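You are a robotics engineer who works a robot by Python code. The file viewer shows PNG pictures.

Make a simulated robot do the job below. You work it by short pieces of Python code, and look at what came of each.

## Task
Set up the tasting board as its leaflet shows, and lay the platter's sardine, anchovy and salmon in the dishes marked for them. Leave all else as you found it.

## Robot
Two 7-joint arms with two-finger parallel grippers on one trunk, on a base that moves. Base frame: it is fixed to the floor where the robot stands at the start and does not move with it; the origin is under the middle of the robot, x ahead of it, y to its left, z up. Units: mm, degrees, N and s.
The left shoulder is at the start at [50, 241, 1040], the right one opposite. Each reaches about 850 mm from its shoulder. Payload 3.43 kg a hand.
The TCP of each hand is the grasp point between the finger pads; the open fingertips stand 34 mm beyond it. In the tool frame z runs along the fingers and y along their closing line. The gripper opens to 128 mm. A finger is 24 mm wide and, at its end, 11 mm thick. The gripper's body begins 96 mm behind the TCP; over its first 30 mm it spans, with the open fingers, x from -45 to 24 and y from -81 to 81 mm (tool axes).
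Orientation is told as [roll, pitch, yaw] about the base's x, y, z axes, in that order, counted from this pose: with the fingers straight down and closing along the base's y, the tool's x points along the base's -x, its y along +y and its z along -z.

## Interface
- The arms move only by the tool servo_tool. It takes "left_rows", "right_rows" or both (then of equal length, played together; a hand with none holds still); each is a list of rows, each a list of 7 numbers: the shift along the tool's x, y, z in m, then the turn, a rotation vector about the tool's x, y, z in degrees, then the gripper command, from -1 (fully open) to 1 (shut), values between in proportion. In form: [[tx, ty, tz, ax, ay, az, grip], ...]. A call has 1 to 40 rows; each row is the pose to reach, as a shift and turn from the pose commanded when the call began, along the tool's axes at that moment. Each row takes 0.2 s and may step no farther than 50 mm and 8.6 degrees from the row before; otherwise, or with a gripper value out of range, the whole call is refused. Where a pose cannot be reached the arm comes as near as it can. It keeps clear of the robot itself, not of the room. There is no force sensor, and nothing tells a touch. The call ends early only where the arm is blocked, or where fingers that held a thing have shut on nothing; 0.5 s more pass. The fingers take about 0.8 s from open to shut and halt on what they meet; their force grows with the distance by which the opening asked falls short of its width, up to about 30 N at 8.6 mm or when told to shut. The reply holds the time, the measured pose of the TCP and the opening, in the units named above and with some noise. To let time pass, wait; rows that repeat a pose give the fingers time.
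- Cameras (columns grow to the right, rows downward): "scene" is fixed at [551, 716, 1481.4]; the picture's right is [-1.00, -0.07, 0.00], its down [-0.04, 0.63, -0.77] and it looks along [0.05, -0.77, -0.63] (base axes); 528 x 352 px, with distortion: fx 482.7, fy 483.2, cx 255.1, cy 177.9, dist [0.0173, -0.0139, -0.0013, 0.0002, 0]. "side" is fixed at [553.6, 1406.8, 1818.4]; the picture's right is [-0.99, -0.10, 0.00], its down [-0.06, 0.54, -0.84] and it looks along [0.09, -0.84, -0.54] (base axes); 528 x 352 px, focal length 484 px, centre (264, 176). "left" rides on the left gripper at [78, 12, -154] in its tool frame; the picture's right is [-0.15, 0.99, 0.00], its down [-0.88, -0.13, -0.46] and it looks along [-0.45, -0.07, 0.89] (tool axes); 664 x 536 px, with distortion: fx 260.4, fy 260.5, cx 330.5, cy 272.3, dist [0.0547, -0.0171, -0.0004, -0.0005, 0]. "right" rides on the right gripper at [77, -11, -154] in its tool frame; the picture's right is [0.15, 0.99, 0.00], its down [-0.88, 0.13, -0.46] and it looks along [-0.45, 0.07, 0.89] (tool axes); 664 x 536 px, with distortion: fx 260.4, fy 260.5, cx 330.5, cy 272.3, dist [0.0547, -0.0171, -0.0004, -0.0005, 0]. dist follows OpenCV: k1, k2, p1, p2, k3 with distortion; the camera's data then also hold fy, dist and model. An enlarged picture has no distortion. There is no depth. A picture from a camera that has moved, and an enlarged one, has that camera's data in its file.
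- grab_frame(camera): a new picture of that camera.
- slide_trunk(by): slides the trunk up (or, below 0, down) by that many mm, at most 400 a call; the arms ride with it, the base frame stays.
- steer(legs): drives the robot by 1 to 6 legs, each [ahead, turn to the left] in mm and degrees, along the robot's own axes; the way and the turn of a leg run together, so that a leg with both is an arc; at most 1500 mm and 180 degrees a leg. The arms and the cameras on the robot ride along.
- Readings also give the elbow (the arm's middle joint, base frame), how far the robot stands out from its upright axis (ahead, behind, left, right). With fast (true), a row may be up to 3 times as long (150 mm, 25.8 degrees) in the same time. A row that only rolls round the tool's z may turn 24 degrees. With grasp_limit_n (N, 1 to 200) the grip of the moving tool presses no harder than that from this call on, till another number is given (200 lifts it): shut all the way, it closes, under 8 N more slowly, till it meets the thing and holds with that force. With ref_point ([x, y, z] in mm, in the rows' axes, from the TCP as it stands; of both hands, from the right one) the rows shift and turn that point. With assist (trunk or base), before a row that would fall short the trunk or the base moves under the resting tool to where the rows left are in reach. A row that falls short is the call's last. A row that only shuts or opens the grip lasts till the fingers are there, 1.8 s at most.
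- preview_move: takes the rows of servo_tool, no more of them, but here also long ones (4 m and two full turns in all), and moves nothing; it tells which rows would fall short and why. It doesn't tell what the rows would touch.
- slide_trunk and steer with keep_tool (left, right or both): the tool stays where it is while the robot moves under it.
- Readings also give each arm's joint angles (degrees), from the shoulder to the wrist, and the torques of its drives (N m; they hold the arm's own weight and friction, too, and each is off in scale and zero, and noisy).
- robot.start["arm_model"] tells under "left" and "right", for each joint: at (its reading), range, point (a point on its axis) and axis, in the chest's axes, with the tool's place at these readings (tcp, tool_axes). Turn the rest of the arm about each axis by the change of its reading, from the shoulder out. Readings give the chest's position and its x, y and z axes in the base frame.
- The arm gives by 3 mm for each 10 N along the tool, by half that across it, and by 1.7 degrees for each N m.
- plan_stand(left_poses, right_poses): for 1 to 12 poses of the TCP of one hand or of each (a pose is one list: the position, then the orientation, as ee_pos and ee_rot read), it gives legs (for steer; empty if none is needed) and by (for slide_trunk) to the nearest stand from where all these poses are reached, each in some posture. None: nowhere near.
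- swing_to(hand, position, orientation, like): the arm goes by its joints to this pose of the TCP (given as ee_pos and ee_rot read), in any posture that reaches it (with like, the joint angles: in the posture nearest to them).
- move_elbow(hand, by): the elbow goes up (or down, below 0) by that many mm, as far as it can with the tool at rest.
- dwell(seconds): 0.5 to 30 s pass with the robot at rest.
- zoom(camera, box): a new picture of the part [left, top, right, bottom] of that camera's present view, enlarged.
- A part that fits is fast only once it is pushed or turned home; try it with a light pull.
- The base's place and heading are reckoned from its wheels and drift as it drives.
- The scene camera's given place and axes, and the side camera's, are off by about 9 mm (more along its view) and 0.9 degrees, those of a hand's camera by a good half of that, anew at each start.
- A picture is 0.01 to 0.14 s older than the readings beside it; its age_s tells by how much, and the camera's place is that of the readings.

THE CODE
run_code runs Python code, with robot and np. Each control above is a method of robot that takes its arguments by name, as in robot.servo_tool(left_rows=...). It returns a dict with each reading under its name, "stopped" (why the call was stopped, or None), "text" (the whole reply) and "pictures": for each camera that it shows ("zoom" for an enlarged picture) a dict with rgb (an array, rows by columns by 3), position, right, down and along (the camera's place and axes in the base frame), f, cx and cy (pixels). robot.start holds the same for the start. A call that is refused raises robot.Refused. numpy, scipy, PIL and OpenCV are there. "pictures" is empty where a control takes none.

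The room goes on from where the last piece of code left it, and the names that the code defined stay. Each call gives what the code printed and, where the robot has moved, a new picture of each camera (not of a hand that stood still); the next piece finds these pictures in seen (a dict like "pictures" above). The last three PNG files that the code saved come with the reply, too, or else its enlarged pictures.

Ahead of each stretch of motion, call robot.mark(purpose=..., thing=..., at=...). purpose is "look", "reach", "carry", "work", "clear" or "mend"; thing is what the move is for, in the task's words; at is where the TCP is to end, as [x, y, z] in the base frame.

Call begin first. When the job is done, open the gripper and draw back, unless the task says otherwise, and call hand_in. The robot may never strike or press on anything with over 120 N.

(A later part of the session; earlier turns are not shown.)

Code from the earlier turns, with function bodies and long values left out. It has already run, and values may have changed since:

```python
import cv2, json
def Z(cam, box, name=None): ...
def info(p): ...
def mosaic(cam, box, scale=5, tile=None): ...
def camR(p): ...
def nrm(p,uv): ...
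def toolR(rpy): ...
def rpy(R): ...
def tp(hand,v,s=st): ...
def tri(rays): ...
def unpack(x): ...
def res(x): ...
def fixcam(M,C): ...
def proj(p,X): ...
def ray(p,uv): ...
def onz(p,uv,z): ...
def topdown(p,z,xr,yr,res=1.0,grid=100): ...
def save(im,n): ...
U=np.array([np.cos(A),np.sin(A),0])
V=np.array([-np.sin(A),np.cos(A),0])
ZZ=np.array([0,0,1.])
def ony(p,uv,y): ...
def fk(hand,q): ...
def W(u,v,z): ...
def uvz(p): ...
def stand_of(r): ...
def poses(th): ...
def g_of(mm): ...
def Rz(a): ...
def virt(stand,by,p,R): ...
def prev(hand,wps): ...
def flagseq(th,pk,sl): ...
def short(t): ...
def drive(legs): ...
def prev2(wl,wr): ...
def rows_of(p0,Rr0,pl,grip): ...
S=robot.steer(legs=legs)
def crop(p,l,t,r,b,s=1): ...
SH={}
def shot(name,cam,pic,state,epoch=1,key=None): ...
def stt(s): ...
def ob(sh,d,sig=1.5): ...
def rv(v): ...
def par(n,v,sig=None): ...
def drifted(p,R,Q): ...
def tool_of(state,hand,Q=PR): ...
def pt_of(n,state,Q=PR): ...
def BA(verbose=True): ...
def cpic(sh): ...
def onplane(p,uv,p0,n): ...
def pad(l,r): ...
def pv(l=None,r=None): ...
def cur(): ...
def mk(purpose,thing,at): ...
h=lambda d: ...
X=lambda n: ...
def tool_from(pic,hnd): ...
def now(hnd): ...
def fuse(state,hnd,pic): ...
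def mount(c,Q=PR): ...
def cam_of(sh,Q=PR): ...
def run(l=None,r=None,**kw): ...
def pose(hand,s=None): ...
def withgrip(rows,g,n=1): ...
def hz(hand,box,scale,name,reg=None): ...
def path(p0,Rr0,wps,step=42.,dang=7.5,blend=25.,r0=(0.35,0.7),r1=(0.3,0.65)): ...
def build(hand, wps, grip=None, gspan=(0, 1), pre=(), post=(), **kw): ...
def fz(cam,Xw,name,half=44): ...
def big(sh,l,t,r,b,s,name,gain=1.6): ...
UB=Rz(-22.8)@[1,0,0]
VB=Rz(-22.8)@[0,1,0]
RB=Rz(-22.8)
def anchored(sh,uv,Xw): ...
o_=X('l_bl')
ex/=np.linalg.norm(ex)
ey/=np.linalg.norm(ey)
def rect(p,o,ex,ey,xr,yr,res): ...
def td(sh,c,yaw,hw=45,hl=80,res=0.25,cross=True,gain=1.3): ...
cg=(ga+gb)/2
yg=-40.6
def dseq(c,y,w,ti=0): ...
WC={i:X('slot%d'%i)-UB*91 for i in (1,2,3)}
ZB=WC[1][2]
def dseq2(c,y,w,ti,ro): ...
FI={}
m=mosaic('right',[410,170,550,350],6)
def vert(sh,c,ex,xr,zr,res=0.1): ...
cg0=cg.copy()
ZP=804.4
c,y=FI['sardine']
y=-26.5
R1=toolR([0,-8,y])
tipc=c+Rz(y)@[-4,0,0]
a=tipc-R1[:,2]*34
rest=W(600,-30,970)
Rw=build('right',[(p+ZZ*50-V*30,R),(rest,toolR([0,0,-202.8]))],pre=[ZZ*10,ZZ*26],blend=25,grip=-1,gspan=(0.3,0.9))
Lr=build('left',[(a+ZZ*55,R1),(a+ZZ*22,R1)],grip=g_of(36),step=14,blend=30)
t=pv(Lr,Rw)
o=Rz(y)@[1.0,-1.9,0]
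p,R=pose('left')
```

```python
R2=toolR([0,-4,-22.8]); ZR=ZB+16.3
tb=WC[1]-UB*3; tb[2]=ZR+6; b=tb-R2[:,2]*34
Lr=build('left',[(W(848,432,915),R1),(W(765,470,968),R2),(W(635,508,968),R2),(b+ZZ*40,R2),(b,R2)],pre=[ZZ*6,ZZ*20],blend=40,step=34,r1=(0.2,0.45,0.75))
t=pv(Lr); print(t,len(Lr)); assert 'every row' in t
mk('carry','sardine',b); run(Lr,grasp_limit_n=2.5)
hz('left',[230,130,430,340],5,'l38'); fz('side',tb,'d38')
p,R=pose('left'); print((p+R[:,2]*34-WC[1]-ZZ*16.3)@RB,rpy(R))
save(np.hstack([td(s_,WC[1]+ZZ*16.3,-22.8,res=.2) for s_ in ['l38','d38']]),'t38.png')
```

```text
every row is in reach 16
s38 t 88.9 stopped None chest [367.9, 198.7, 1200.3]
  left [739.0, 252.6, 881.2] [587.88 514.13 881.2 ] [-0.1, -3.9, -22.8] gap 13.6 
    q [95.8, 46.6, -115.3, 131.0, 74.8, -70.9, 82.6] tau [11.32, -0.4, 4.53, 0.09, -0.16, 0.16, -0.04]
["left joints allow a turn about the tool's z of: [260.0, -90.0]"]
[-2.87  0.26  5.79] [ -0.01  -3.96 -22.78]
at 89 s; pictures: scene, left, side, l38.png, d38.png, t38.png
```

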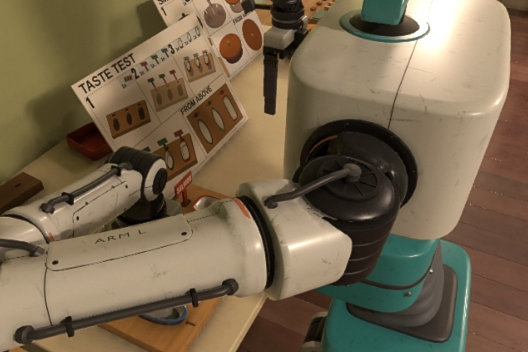

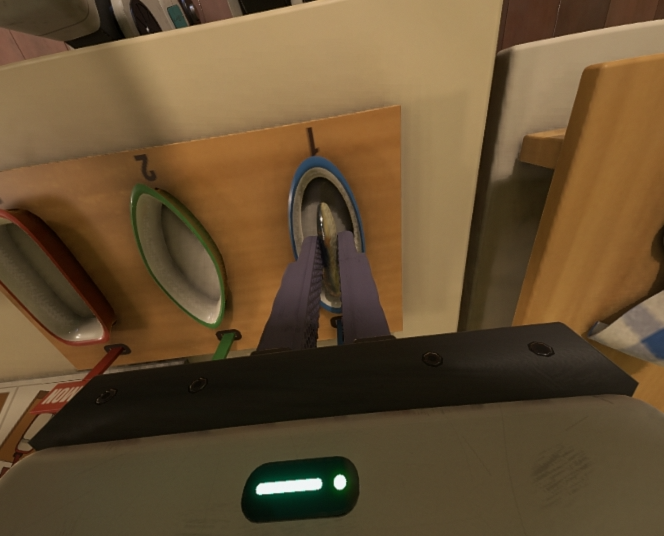

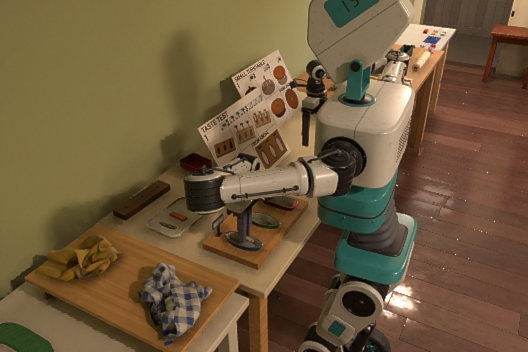

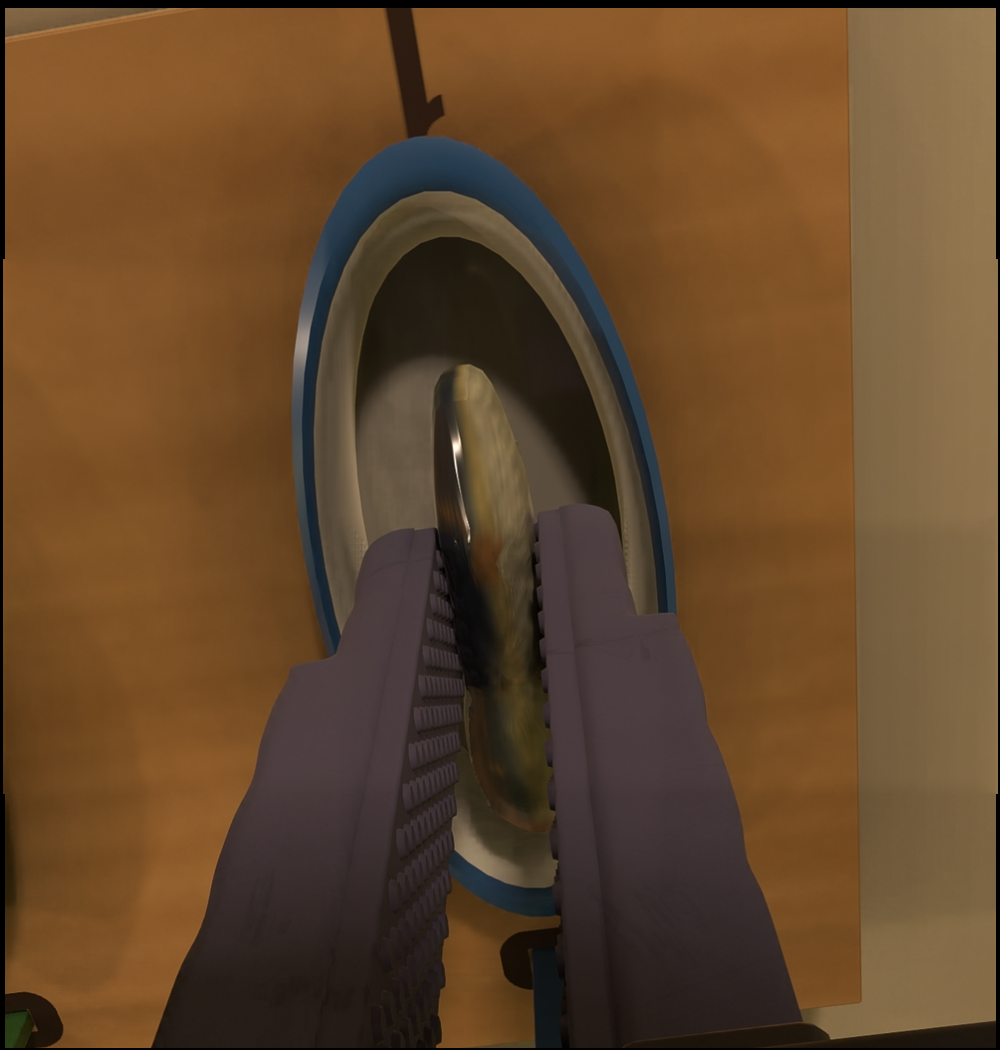

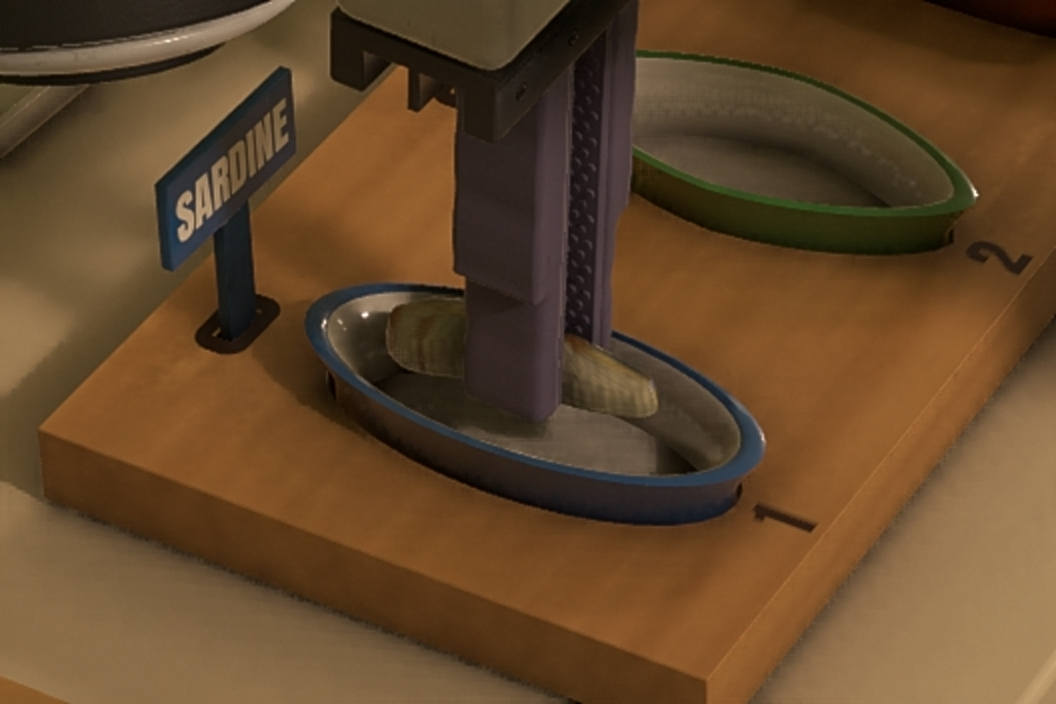

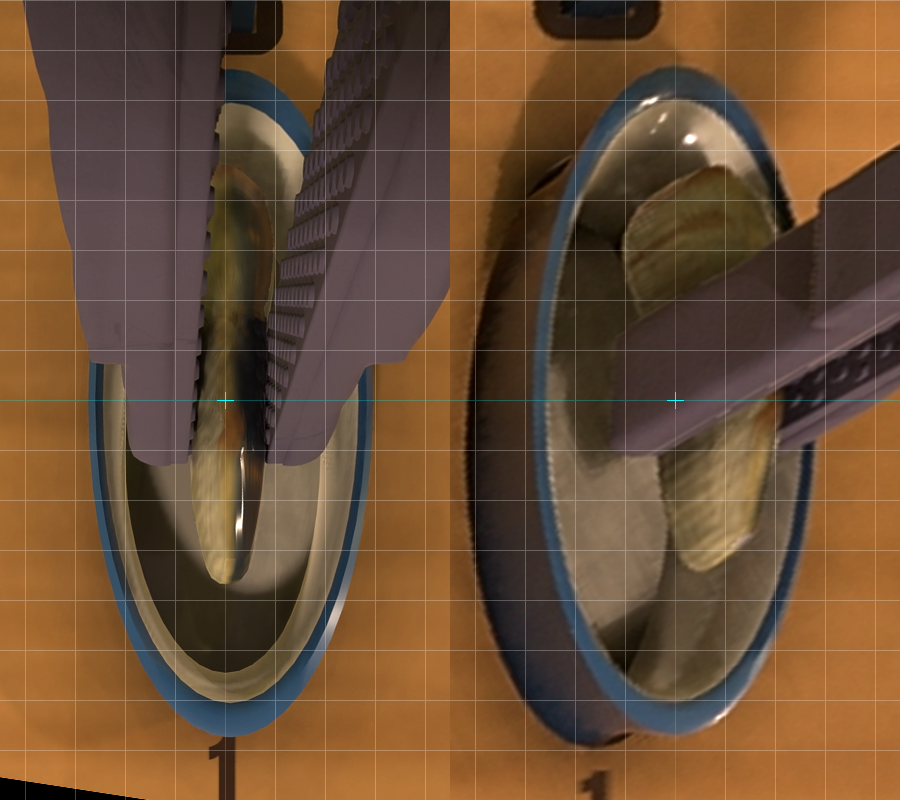

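```python
o=-VB*1.0+UB*1.2
mk('carry','sardine',p+o-ZZ*25)
run(build('left',[],pre=[o-ZZ*z for z in (8,18,25)]))
hz('left',[250,140,410,340],6,'l39'); fz('side',tb,'d39')
p,R=pose('left'); print((p+R[:,2]*34-WC[1]-ZZ*16.3)@RB,rpy(R))
save(np.hstack([td('l39',WC[1]+ZZ*z,-22.8,hw=35,hl=70,res=.15) for z in [16.3,-5]]),'t39.png')
```

```text
s39 t 89.8 stopped None chest [367.8, 198.7, 1200.8]
  left [740.2, 251.6, 856.0] [589.37 513.66 856.  ] [-0.1, -3.9, -22.7] gap 13.6 
    q [93.3, 44.9, -118.0, 128.8, 71.0, -68.2, 83.6] tau [12.57, 0.36, 4.61, 0.36, -0.06, 0.11, -0.07]
["left joints allow a turn about the tool's z of: [260.0, -90.0]"]
[ -2.02  -0.84 -19.26] [ -0.03  -3.94 -22.73]
at 90 s; pictures: scene, left, side, l39.png, d39.png, t39.png
```

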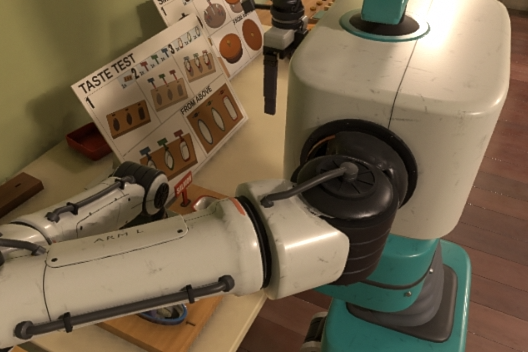

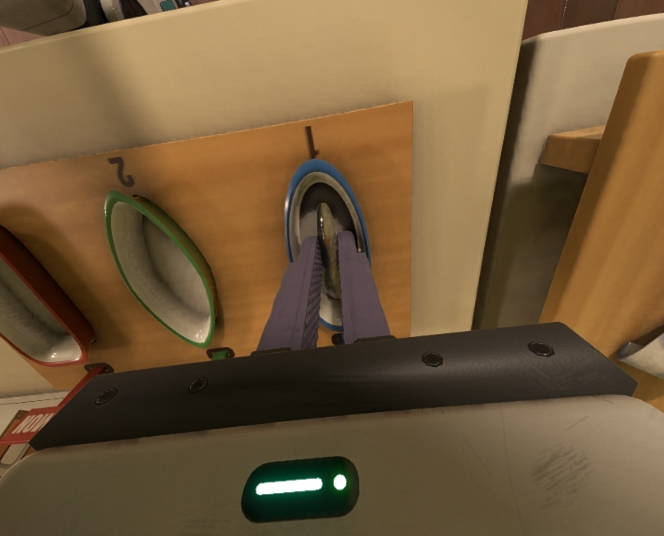

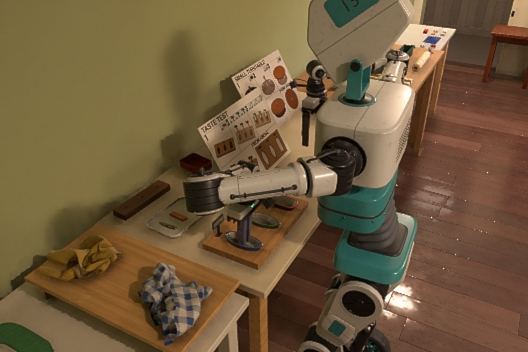

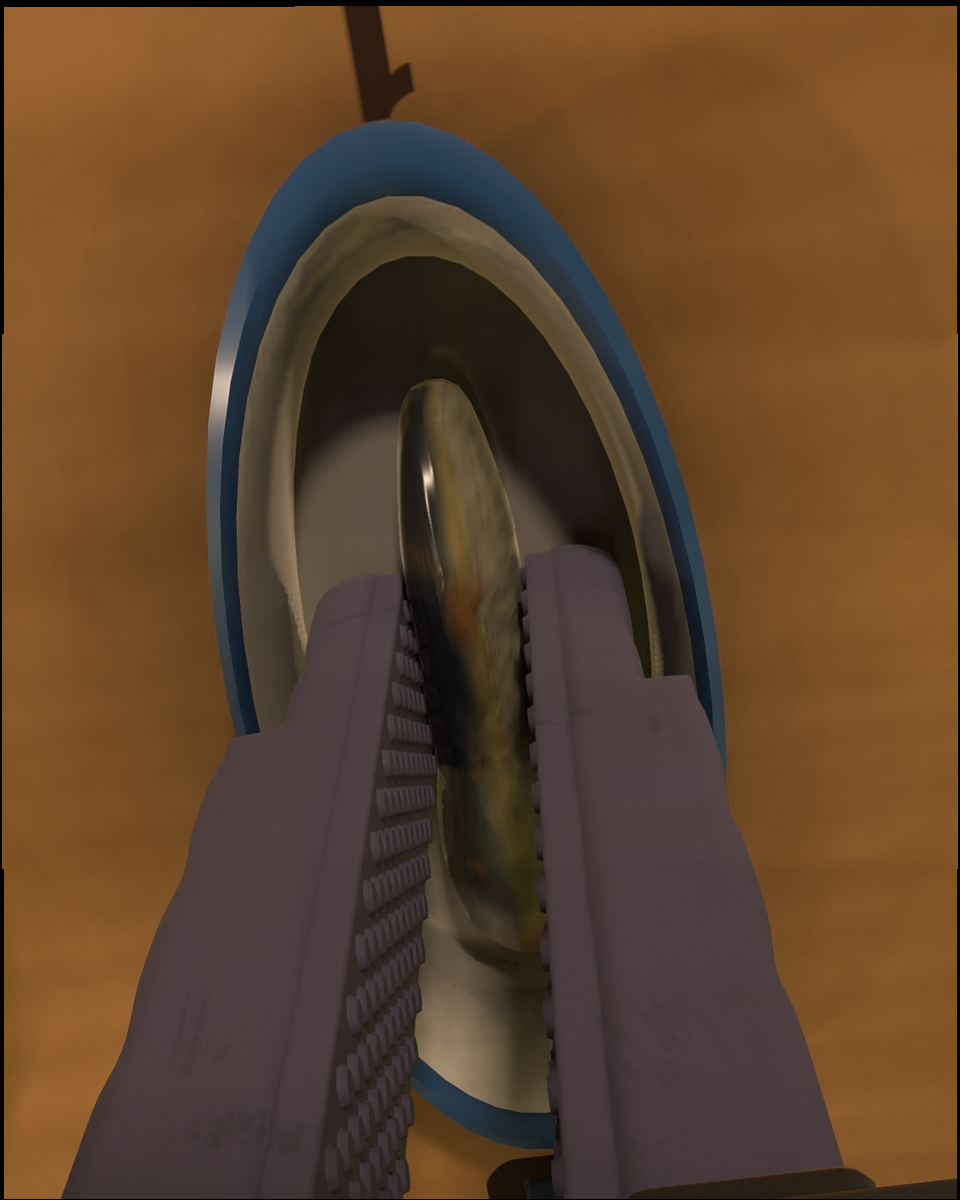

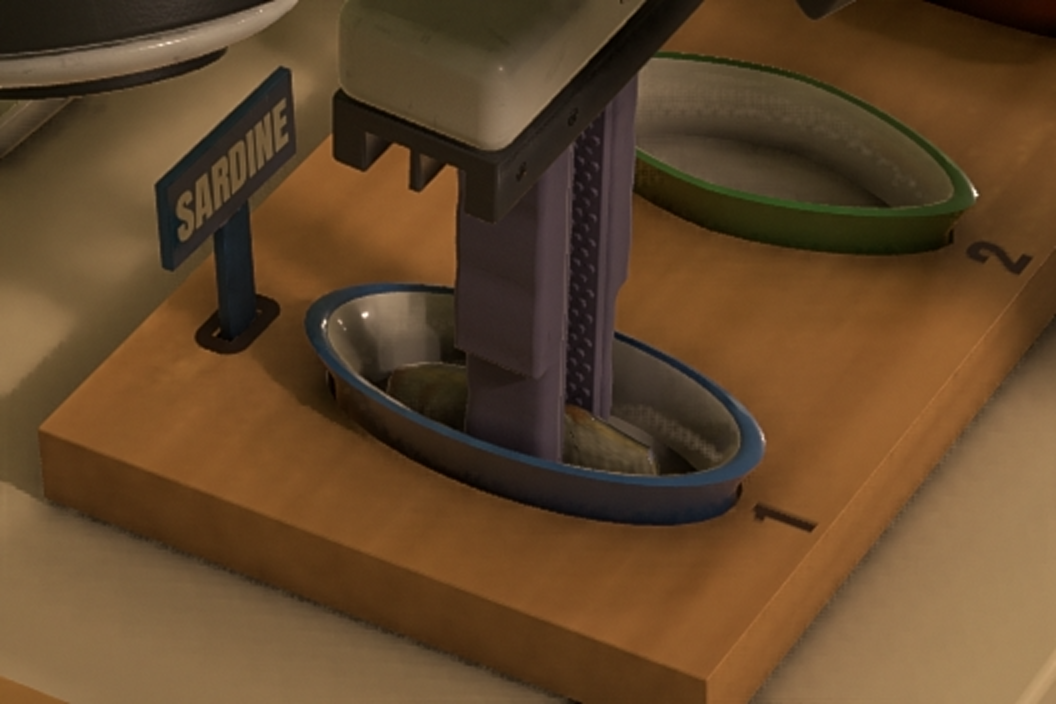

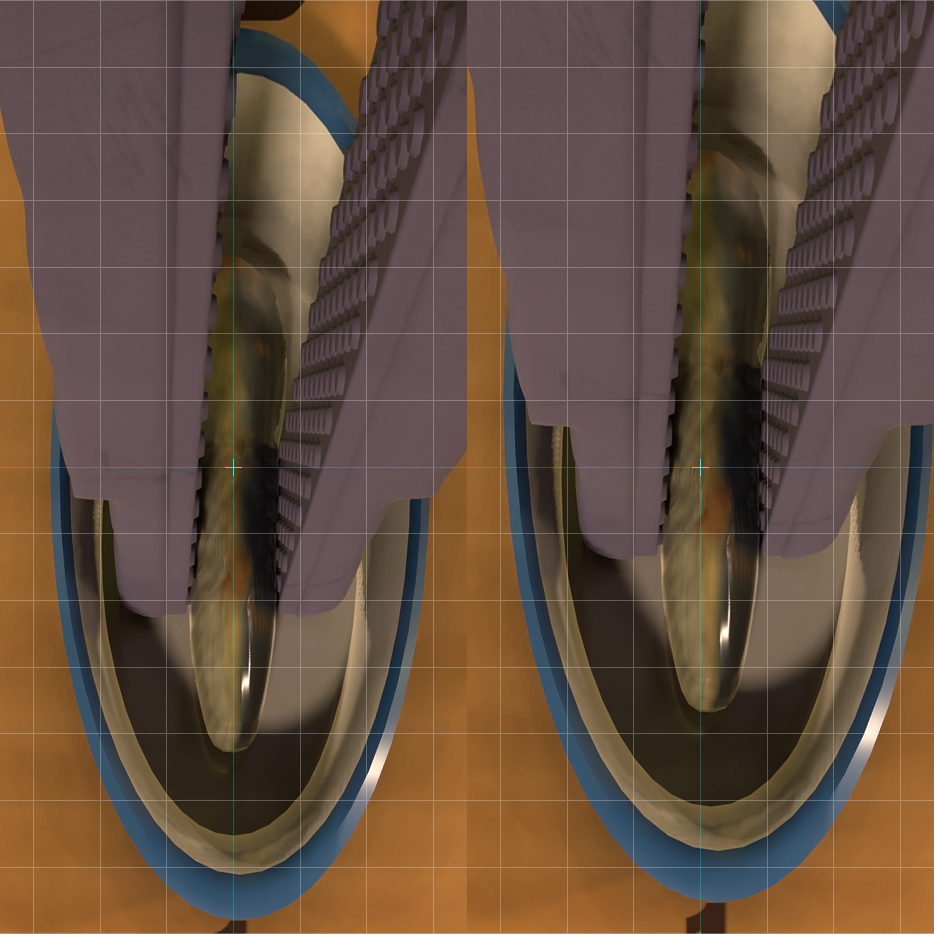

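```python
mk('clear','sardine',p+ZZ*22)
Lr=build('left',[],pre=[ZZ*0,ZZ*7,ZZ*13,ZZ*18,ZZ*24])
for r_,g in zip(Lr,[18.2,18.2,21.5,21.5,25]): r_[6]=g_of(g)
run(Lr)
hz('left',[250,140,410,340],4,'l40'); fz('side',tb,'d40');
```

```text
s40 t 91.6 stopped None chest [367.9, 198.7, 1200.8]
  left [740.7, 250.4, 879.8] [590.29 512.74 879.8 ] [-0.1, -3.9, -22.7] gap 20.0 
    q [96.0, 46.0, -115.8, 130.4, 74.8, -70.4, 82.7] tau [12.97, 0.06, 5.22, 0.04, -0.03, -0.02, -0.07]
["left joints allow a turn about the tool's z of: [260.0, -90.0]"]
at 92 s; pictures: scene, left, side, l40.png, d40.png
```

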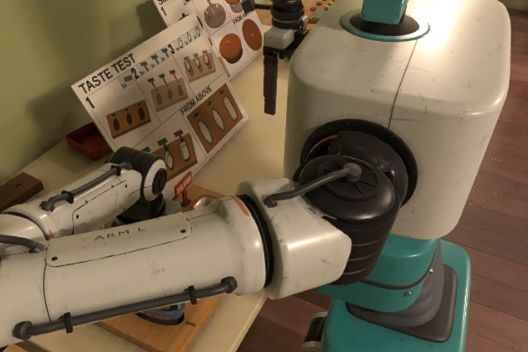

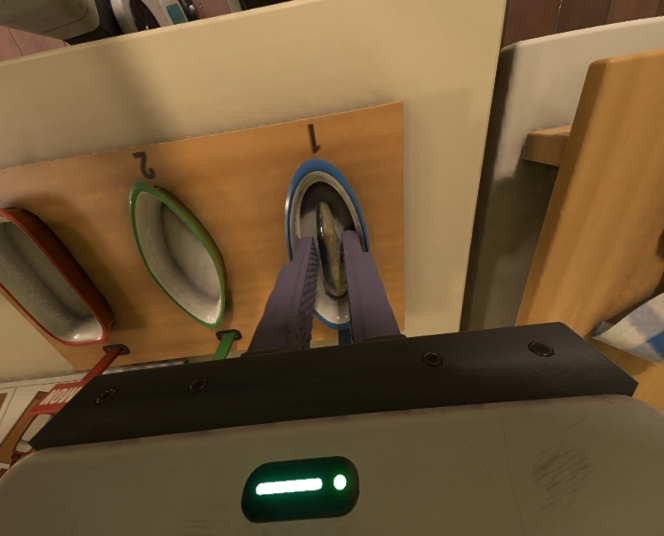

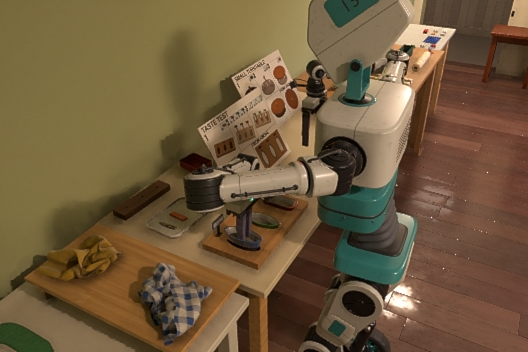

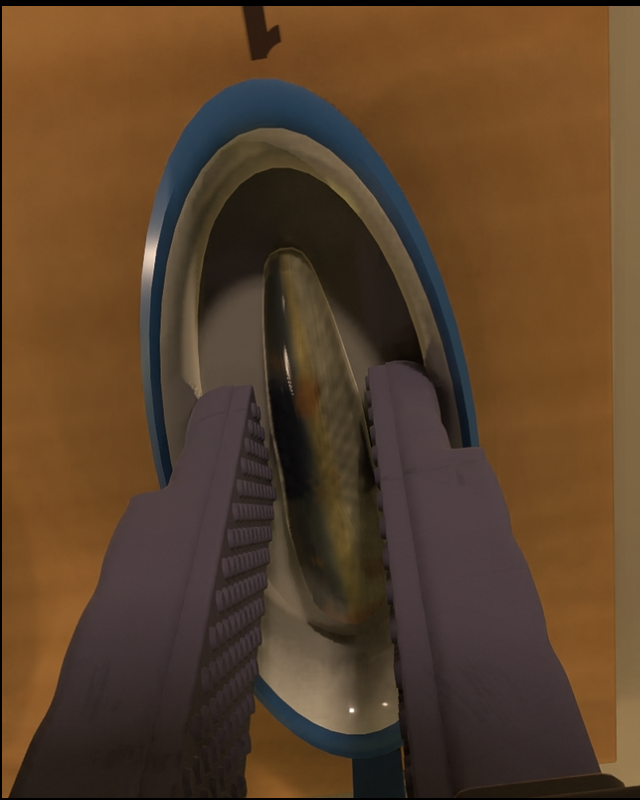

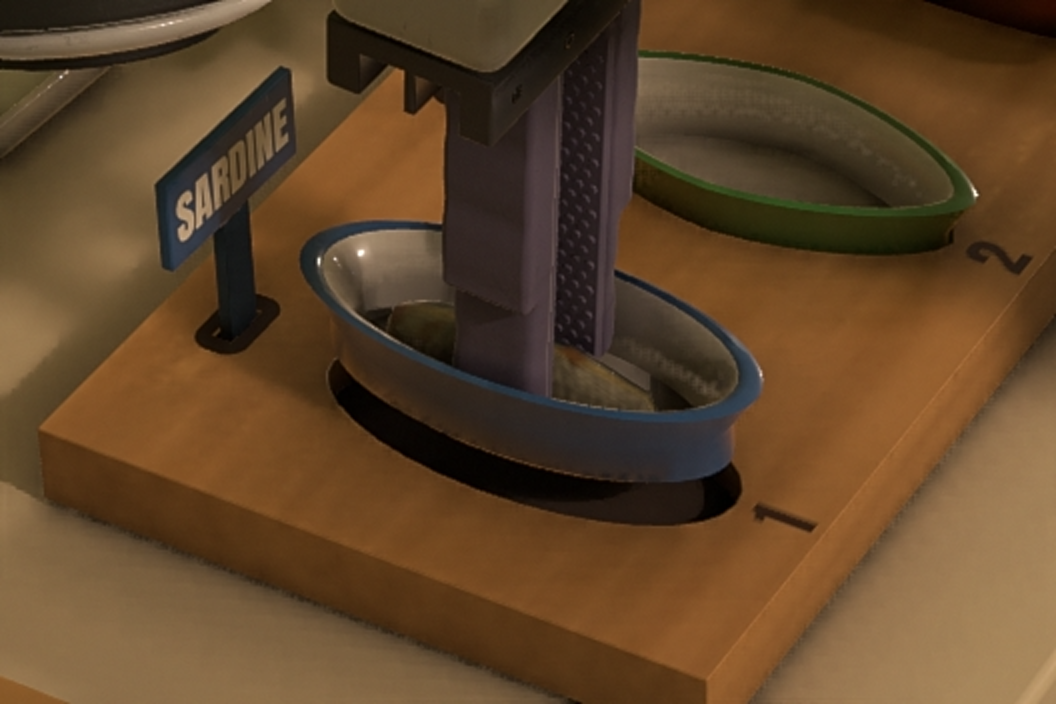

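```python
p,R=pose('left'); print((p+R[:,2]*34-WC[1]-ZZ*16.3)@RB)
mk('mend','sardine dish',p-ZZ*23.6)
run(build('left',[],pre=[-ZZ*z for z in (7,13,19,23.6)]))
hz('left',[250,140,410,340],6,'l41'); fz('side',tb,'d41');
```

```text
[-0.66 -0.76  4.46]
s41 t 92.6 stopped None chest [368.1, 198.2, 1200.8]
  left [741.8, 251.1, 857.8] [591.04 513.8  857.8 ] [-0.1, -3.9, -22.7] gap 20.0 
    q [92.9, 45.1, -117.1, 128.9, 71.2, -68.9, 83.4] tau [9.64, -0.68, 3.34, -0.18, -0.04, 0.5, -0.08]
["left joints allow a turn about the tool's z of: [260.0, -90.0]"]
at 93 s; pictures: scene, left, side, l41.png, d41.png
```

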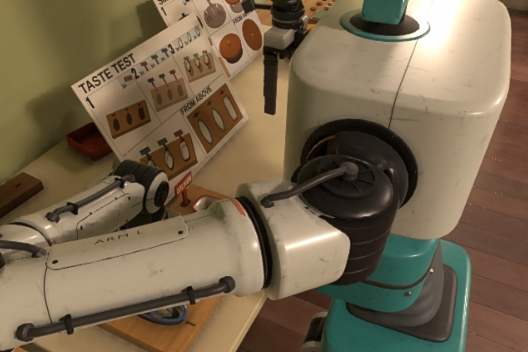

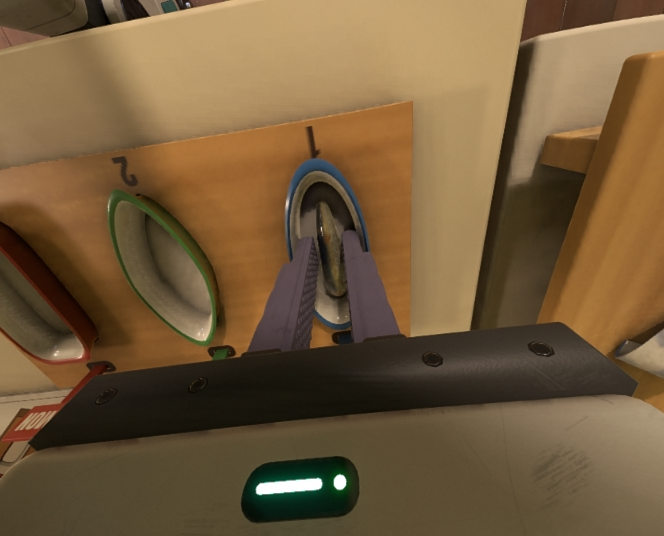

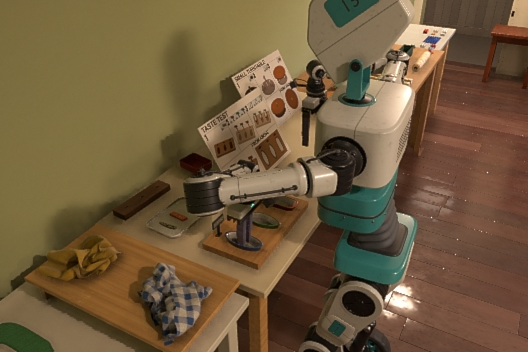

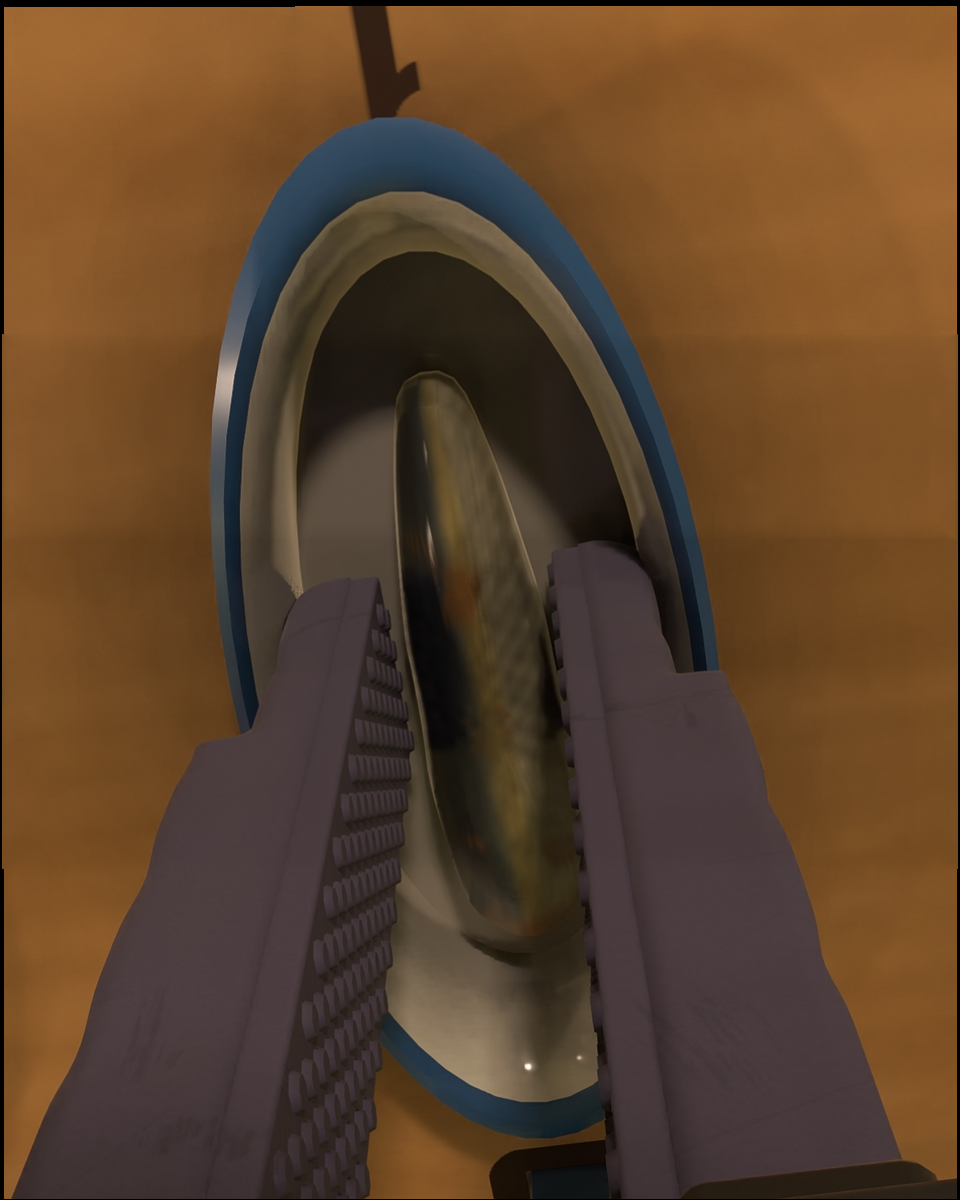

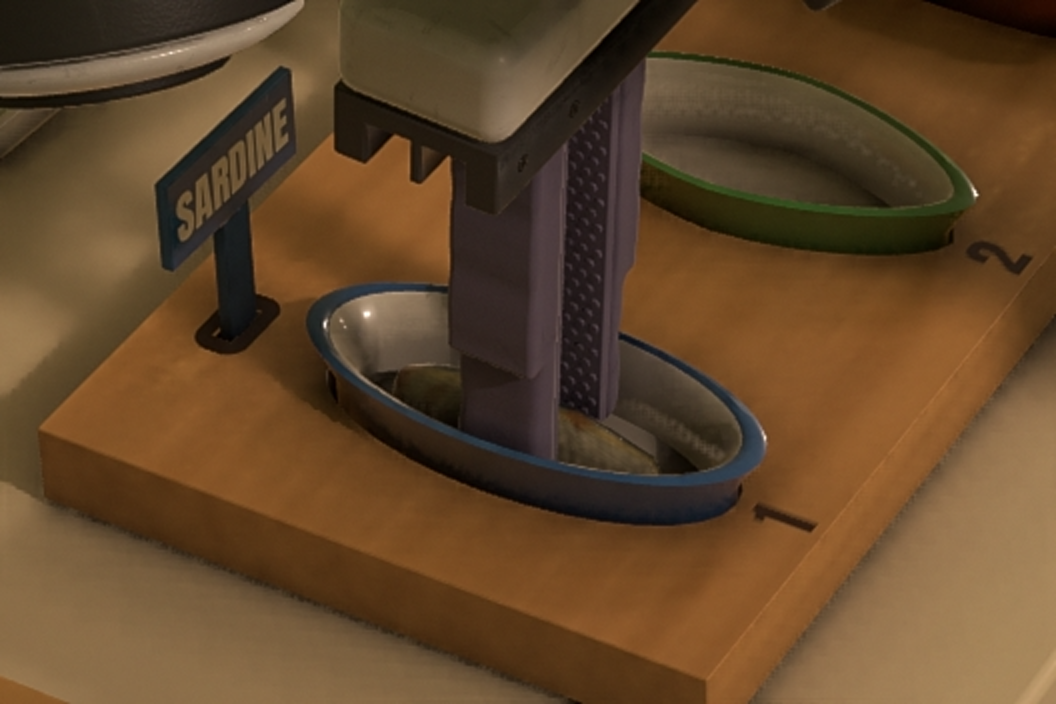

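```python
run(build('left',[],pre=[ZZ*1.2],grip=g_of(18.2)))
hz('left',[280,200,390,290],6,'l42');
```

```text
s42 t 93.2 stopped None chest [368.5, 198.1, 1200.5]
  left [739.8, 251.1, 857.1] [589.19 513.04 857.1 ] [-0.1, -3.8, -22.9] gap 17.2 
    q [92.8, 45.1, -117.1, 128.9, 71.1, -68.8, 83.5] tau [11.66, -0.58, 4.46, 0.11, -0.15, 0.15, -0.04]
["left joints allow a turn about the tool's z of: [260.0, -90.0]"]
at 93 s; pictures: scene, side, l42.png
```

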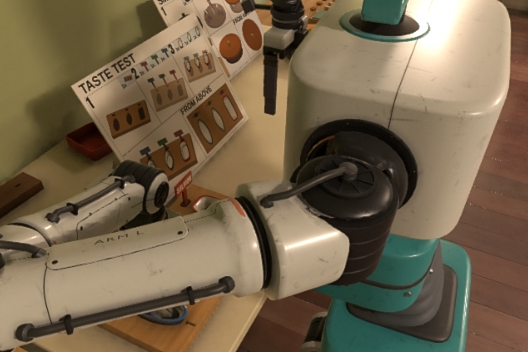

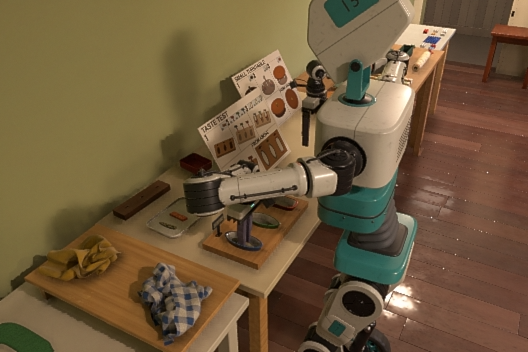

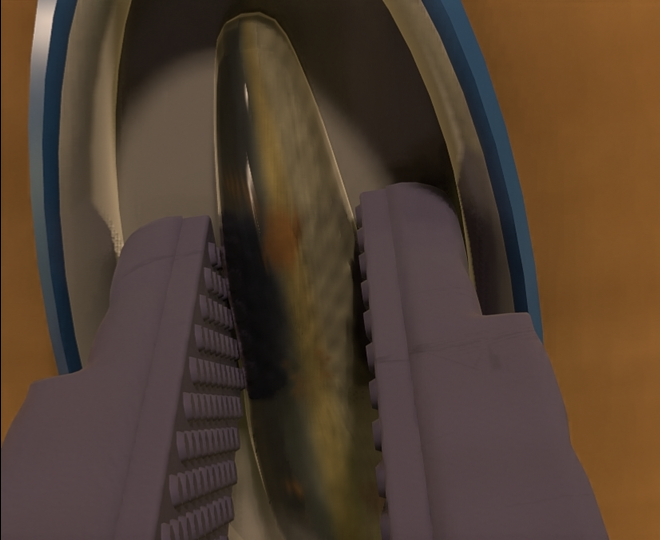

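```python
mk('clear','sardine',pose('left')[0]+ZZ*10)
run(build('left',[],pre=[ZZ*4,ZZ*10]))
hz('left',[280,190,390,280],6,'l43'); fz('side',tb,'d43');
```

```text
s43 t 94.0 stopped None chest [368.5, 198.1, 1200.6]
  left [739.5, 251.2, 866.8] [588.87 513.02 866.8 ] [-0.1, -3.8, -22.8] gap 17.2 
    q [93.9, 45.6, -116.3, 129.7, 72.6, -69.7, 83.2] tau [12.06, 0.02, 4.79, 0.65, -0.06, 0.04, -0.07]
["left joints allow a turn about the tool's z of: [260.0, -90.0]"]
at 94 s; pictures: scene, left, side, l43.png, d43.png
```

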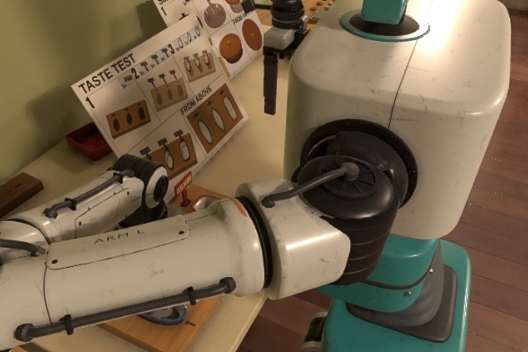

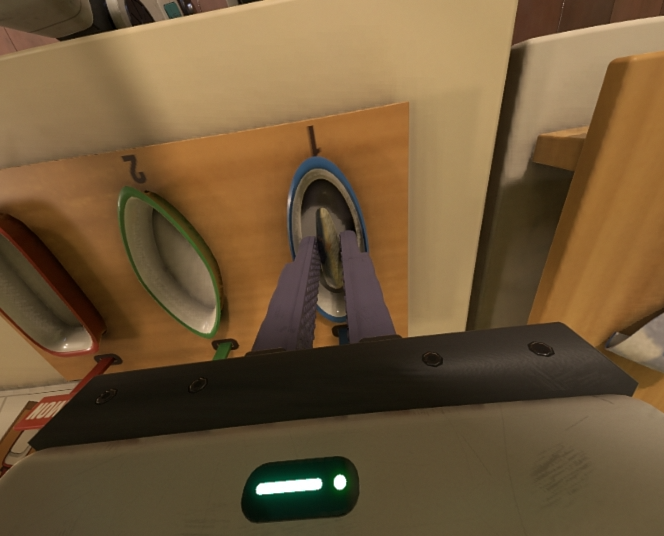

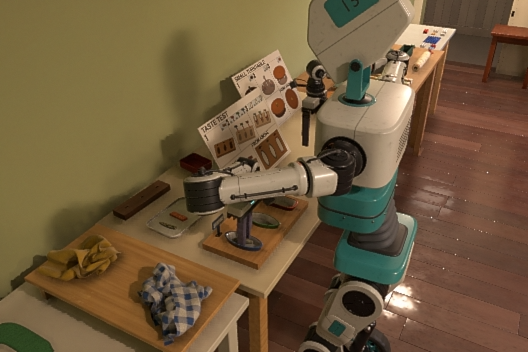

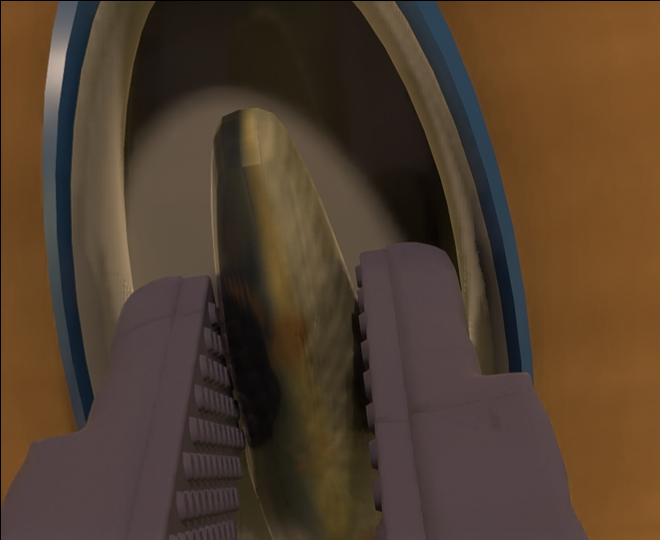

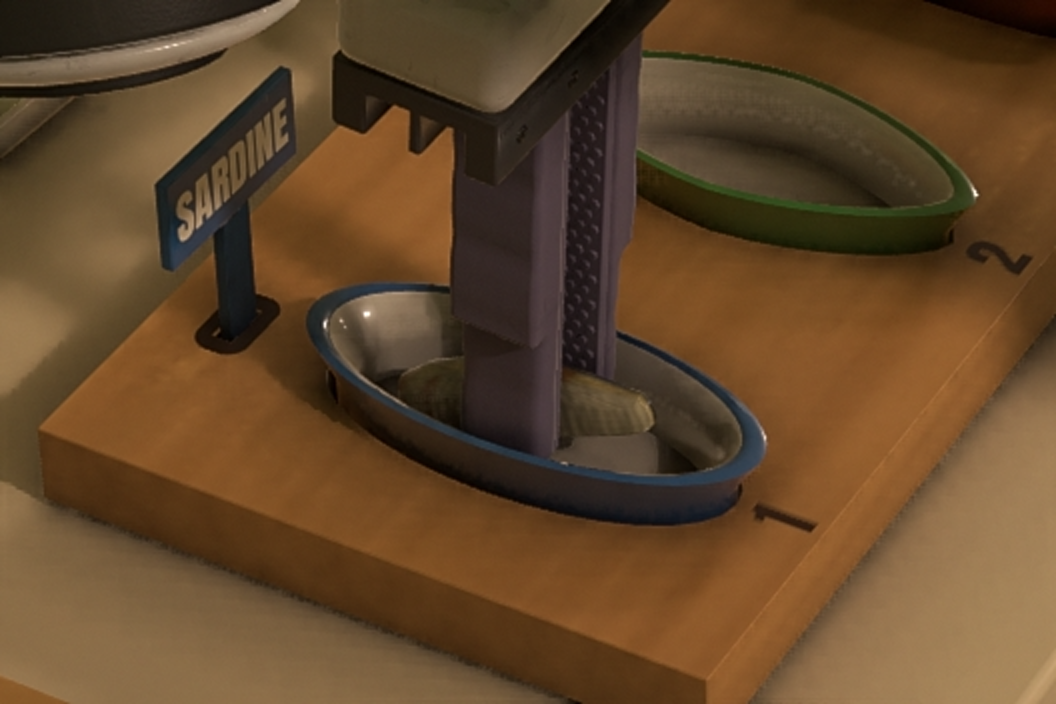

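```python
run([[0,0,0,0,0,0,g_of(21.2)]])
hz('left',[280,190,390,280],6,'l44'); fz('side',tb,'d44');
```

```text
s44 t 94.6 stopped None chest [368.5, 198.1, 1200.6]
  left [739.6, 251.3, 866.9] [588.93 513.15 866.9 ] [-0.1, -3.8, -22.8] gap 21.1 
    q [93.9, 45.6, -116.3, 129.7, 72.6, -69.8, 83.2] tau [12.02, 0.31, 4.58, 0.68, -0.06, 0.14, -0.05]
["left joints allow a turn about the tool's z of: [260.0, -90.0]"]
at 95 s; pictures: scene, left, side, l44.png, d44.png
```

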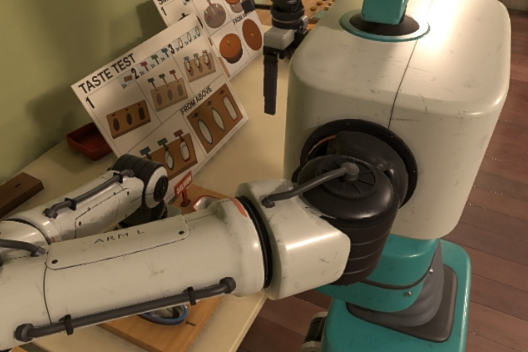

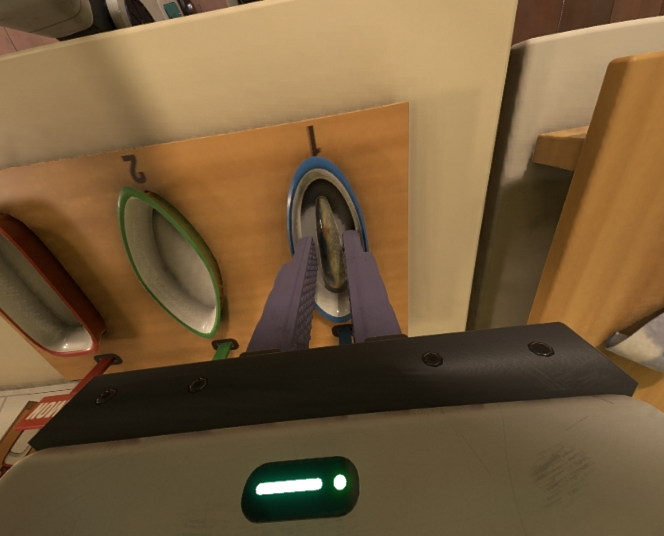

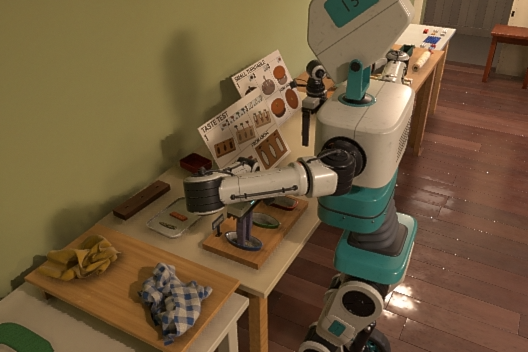

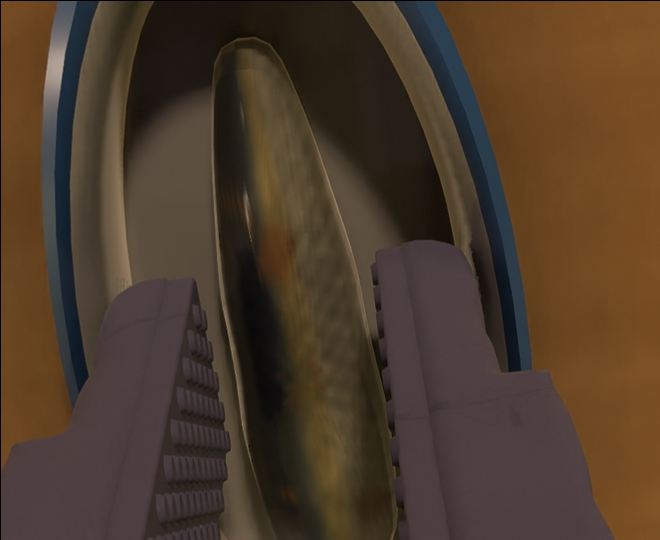

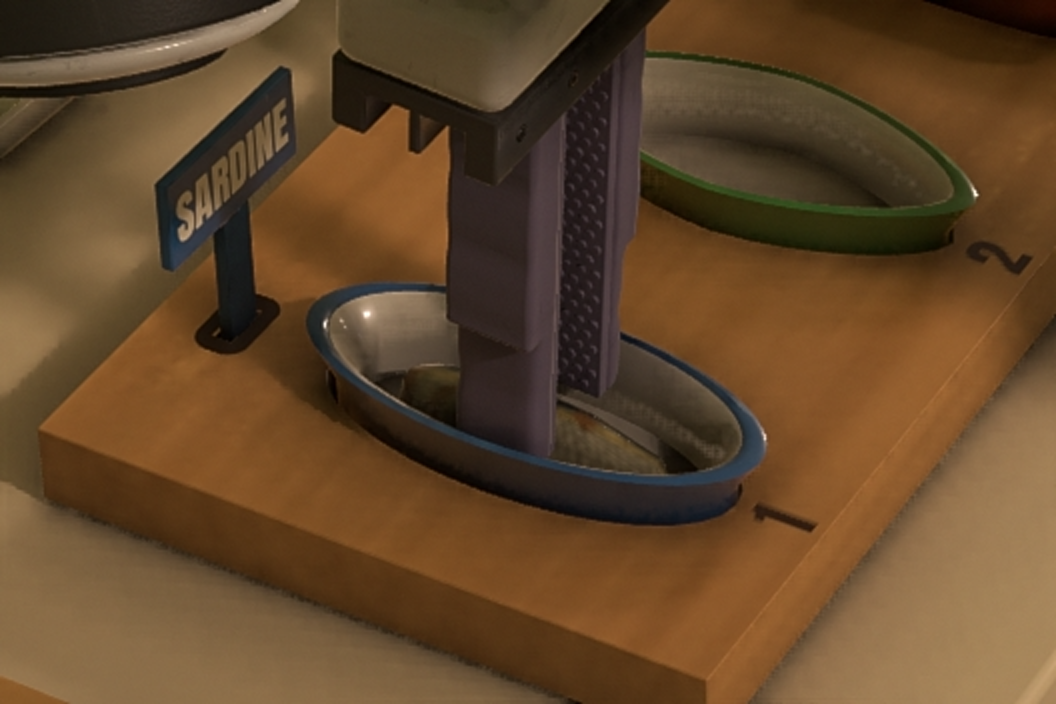

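```python
def same(a_,b_,box):
    l,t,r,b=box; A_=cv2.cvtColor(SH[a_]['pic']['rgb'][t:b,l:r],cv2.COLOR_RGB2GRAY).astype(np.float32); B_=cv2.cvtColor(SH[b_]['pic']['rgb'],cv2.COLOR_RGB2GRAY).astype(np.float32)
    m=cv2.matchTemplate(B_,A_,cv2.TM_CCOEFF_NORMED); _,v,_,loc=cv2.minMaxLoc(m); return loc[0]-l,loc[1]-t,round(v,2)
c,y=FI['anchovy']; y=-22.0; tipc=c+Rz(y)@[0,2.0,0]; tipc[2]=ZP+0.8
p,R=pose('left')
for th in [0,2,4,6]:
    R1=toolR([0,-th,y]); a=tipc-R1[:,2]*34
    t=pv(rows_of(p,R,[(p+ZZ*90,R),(a+ZZ*100-U*80,R1),(a+ZZ*40,R1),(a,R1),(a+U*4-ZZ*3,R1)],0)); print(th,short(t))
    if 'every' in t: break
mk('clear','sardine',p+ZZ*14)
run(build('left',[],pre=[ZZ*5,ZZ*14]))
fz('side',tb,'d45'); e=same('d44','d45',(700,400,770,490)); print(e); assert abs(e[0])+abs(e[1])<=2
p,R=pose('left')
Lr=build('left',[(W(600,514,950),R),(W(770,526,955),R1),(a+ZZ*50,R1),(a+ZZ*12,R1)],grip=g_of(29),gspan=(0.3,0.35),blend=40,r1=(0.2,0.45,0.75))
t=pv(Lr); assert 'every row' in t,t
mk('reach','anchovy',a); run(Lr)
hz('left',[250,150,410,310],6,'l46'); fz('side',tipc+ZZ*10,'d46')
p,R=pose('left'); print((p+R[:,2]*34-tipc)@Rz(y),rpy(R))
save(np.hstack([td('l46',tipc+ZZ*2,y,hw=35,hl=50,res=.15,gain=1.6),td('d46',tipc+ZZ*2,y,hw=35,hl=50,res=.15,gain=1.6)]),'t46.png')
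```

```text
0 ok
s45 t 95.5 stopped None chest [368.5, 198.0, 1200.5]
  left [739.3, 250.5, 881.3] [588.95 512.3  881.3 ] [-0.1, -3.8, -22.8] gap 21.4 
    q [96.0, 46.0, -115.5, 130.6, 75.0, -70.7, 82.7] tau [11.73, 0.27, 4.42, 0.23, -0.1, 0.06, -0.09]
["left joints allow a turn about the tool's z of: [260.0, -90.0]"]
(1, 1, 0.97)
s46 t 98.2 stopped None chest [368.4, 198.1, 1200.4]
  left [1009.9, 160.5, 853.0] [873.47 531.71 853.  ] [-0.3, -0.1, -22.4] gap 29.4 
    q [83.7, 12.7, -104.4, 40.7, 98.4, -74.9, 24.1] tau [21.19, 0.8, 3.07, -1.18, -0.11, 0.17, -0.04]
["left joints allow a turn about the tool's z of: [190.0, -150.0]"]
[ 0.22 -1.65 13.23] [ -0.23  -0.16 -22.3 ]
at 98 s; pictures: scene, left, side, l46.png, d46.png, t46.png
```

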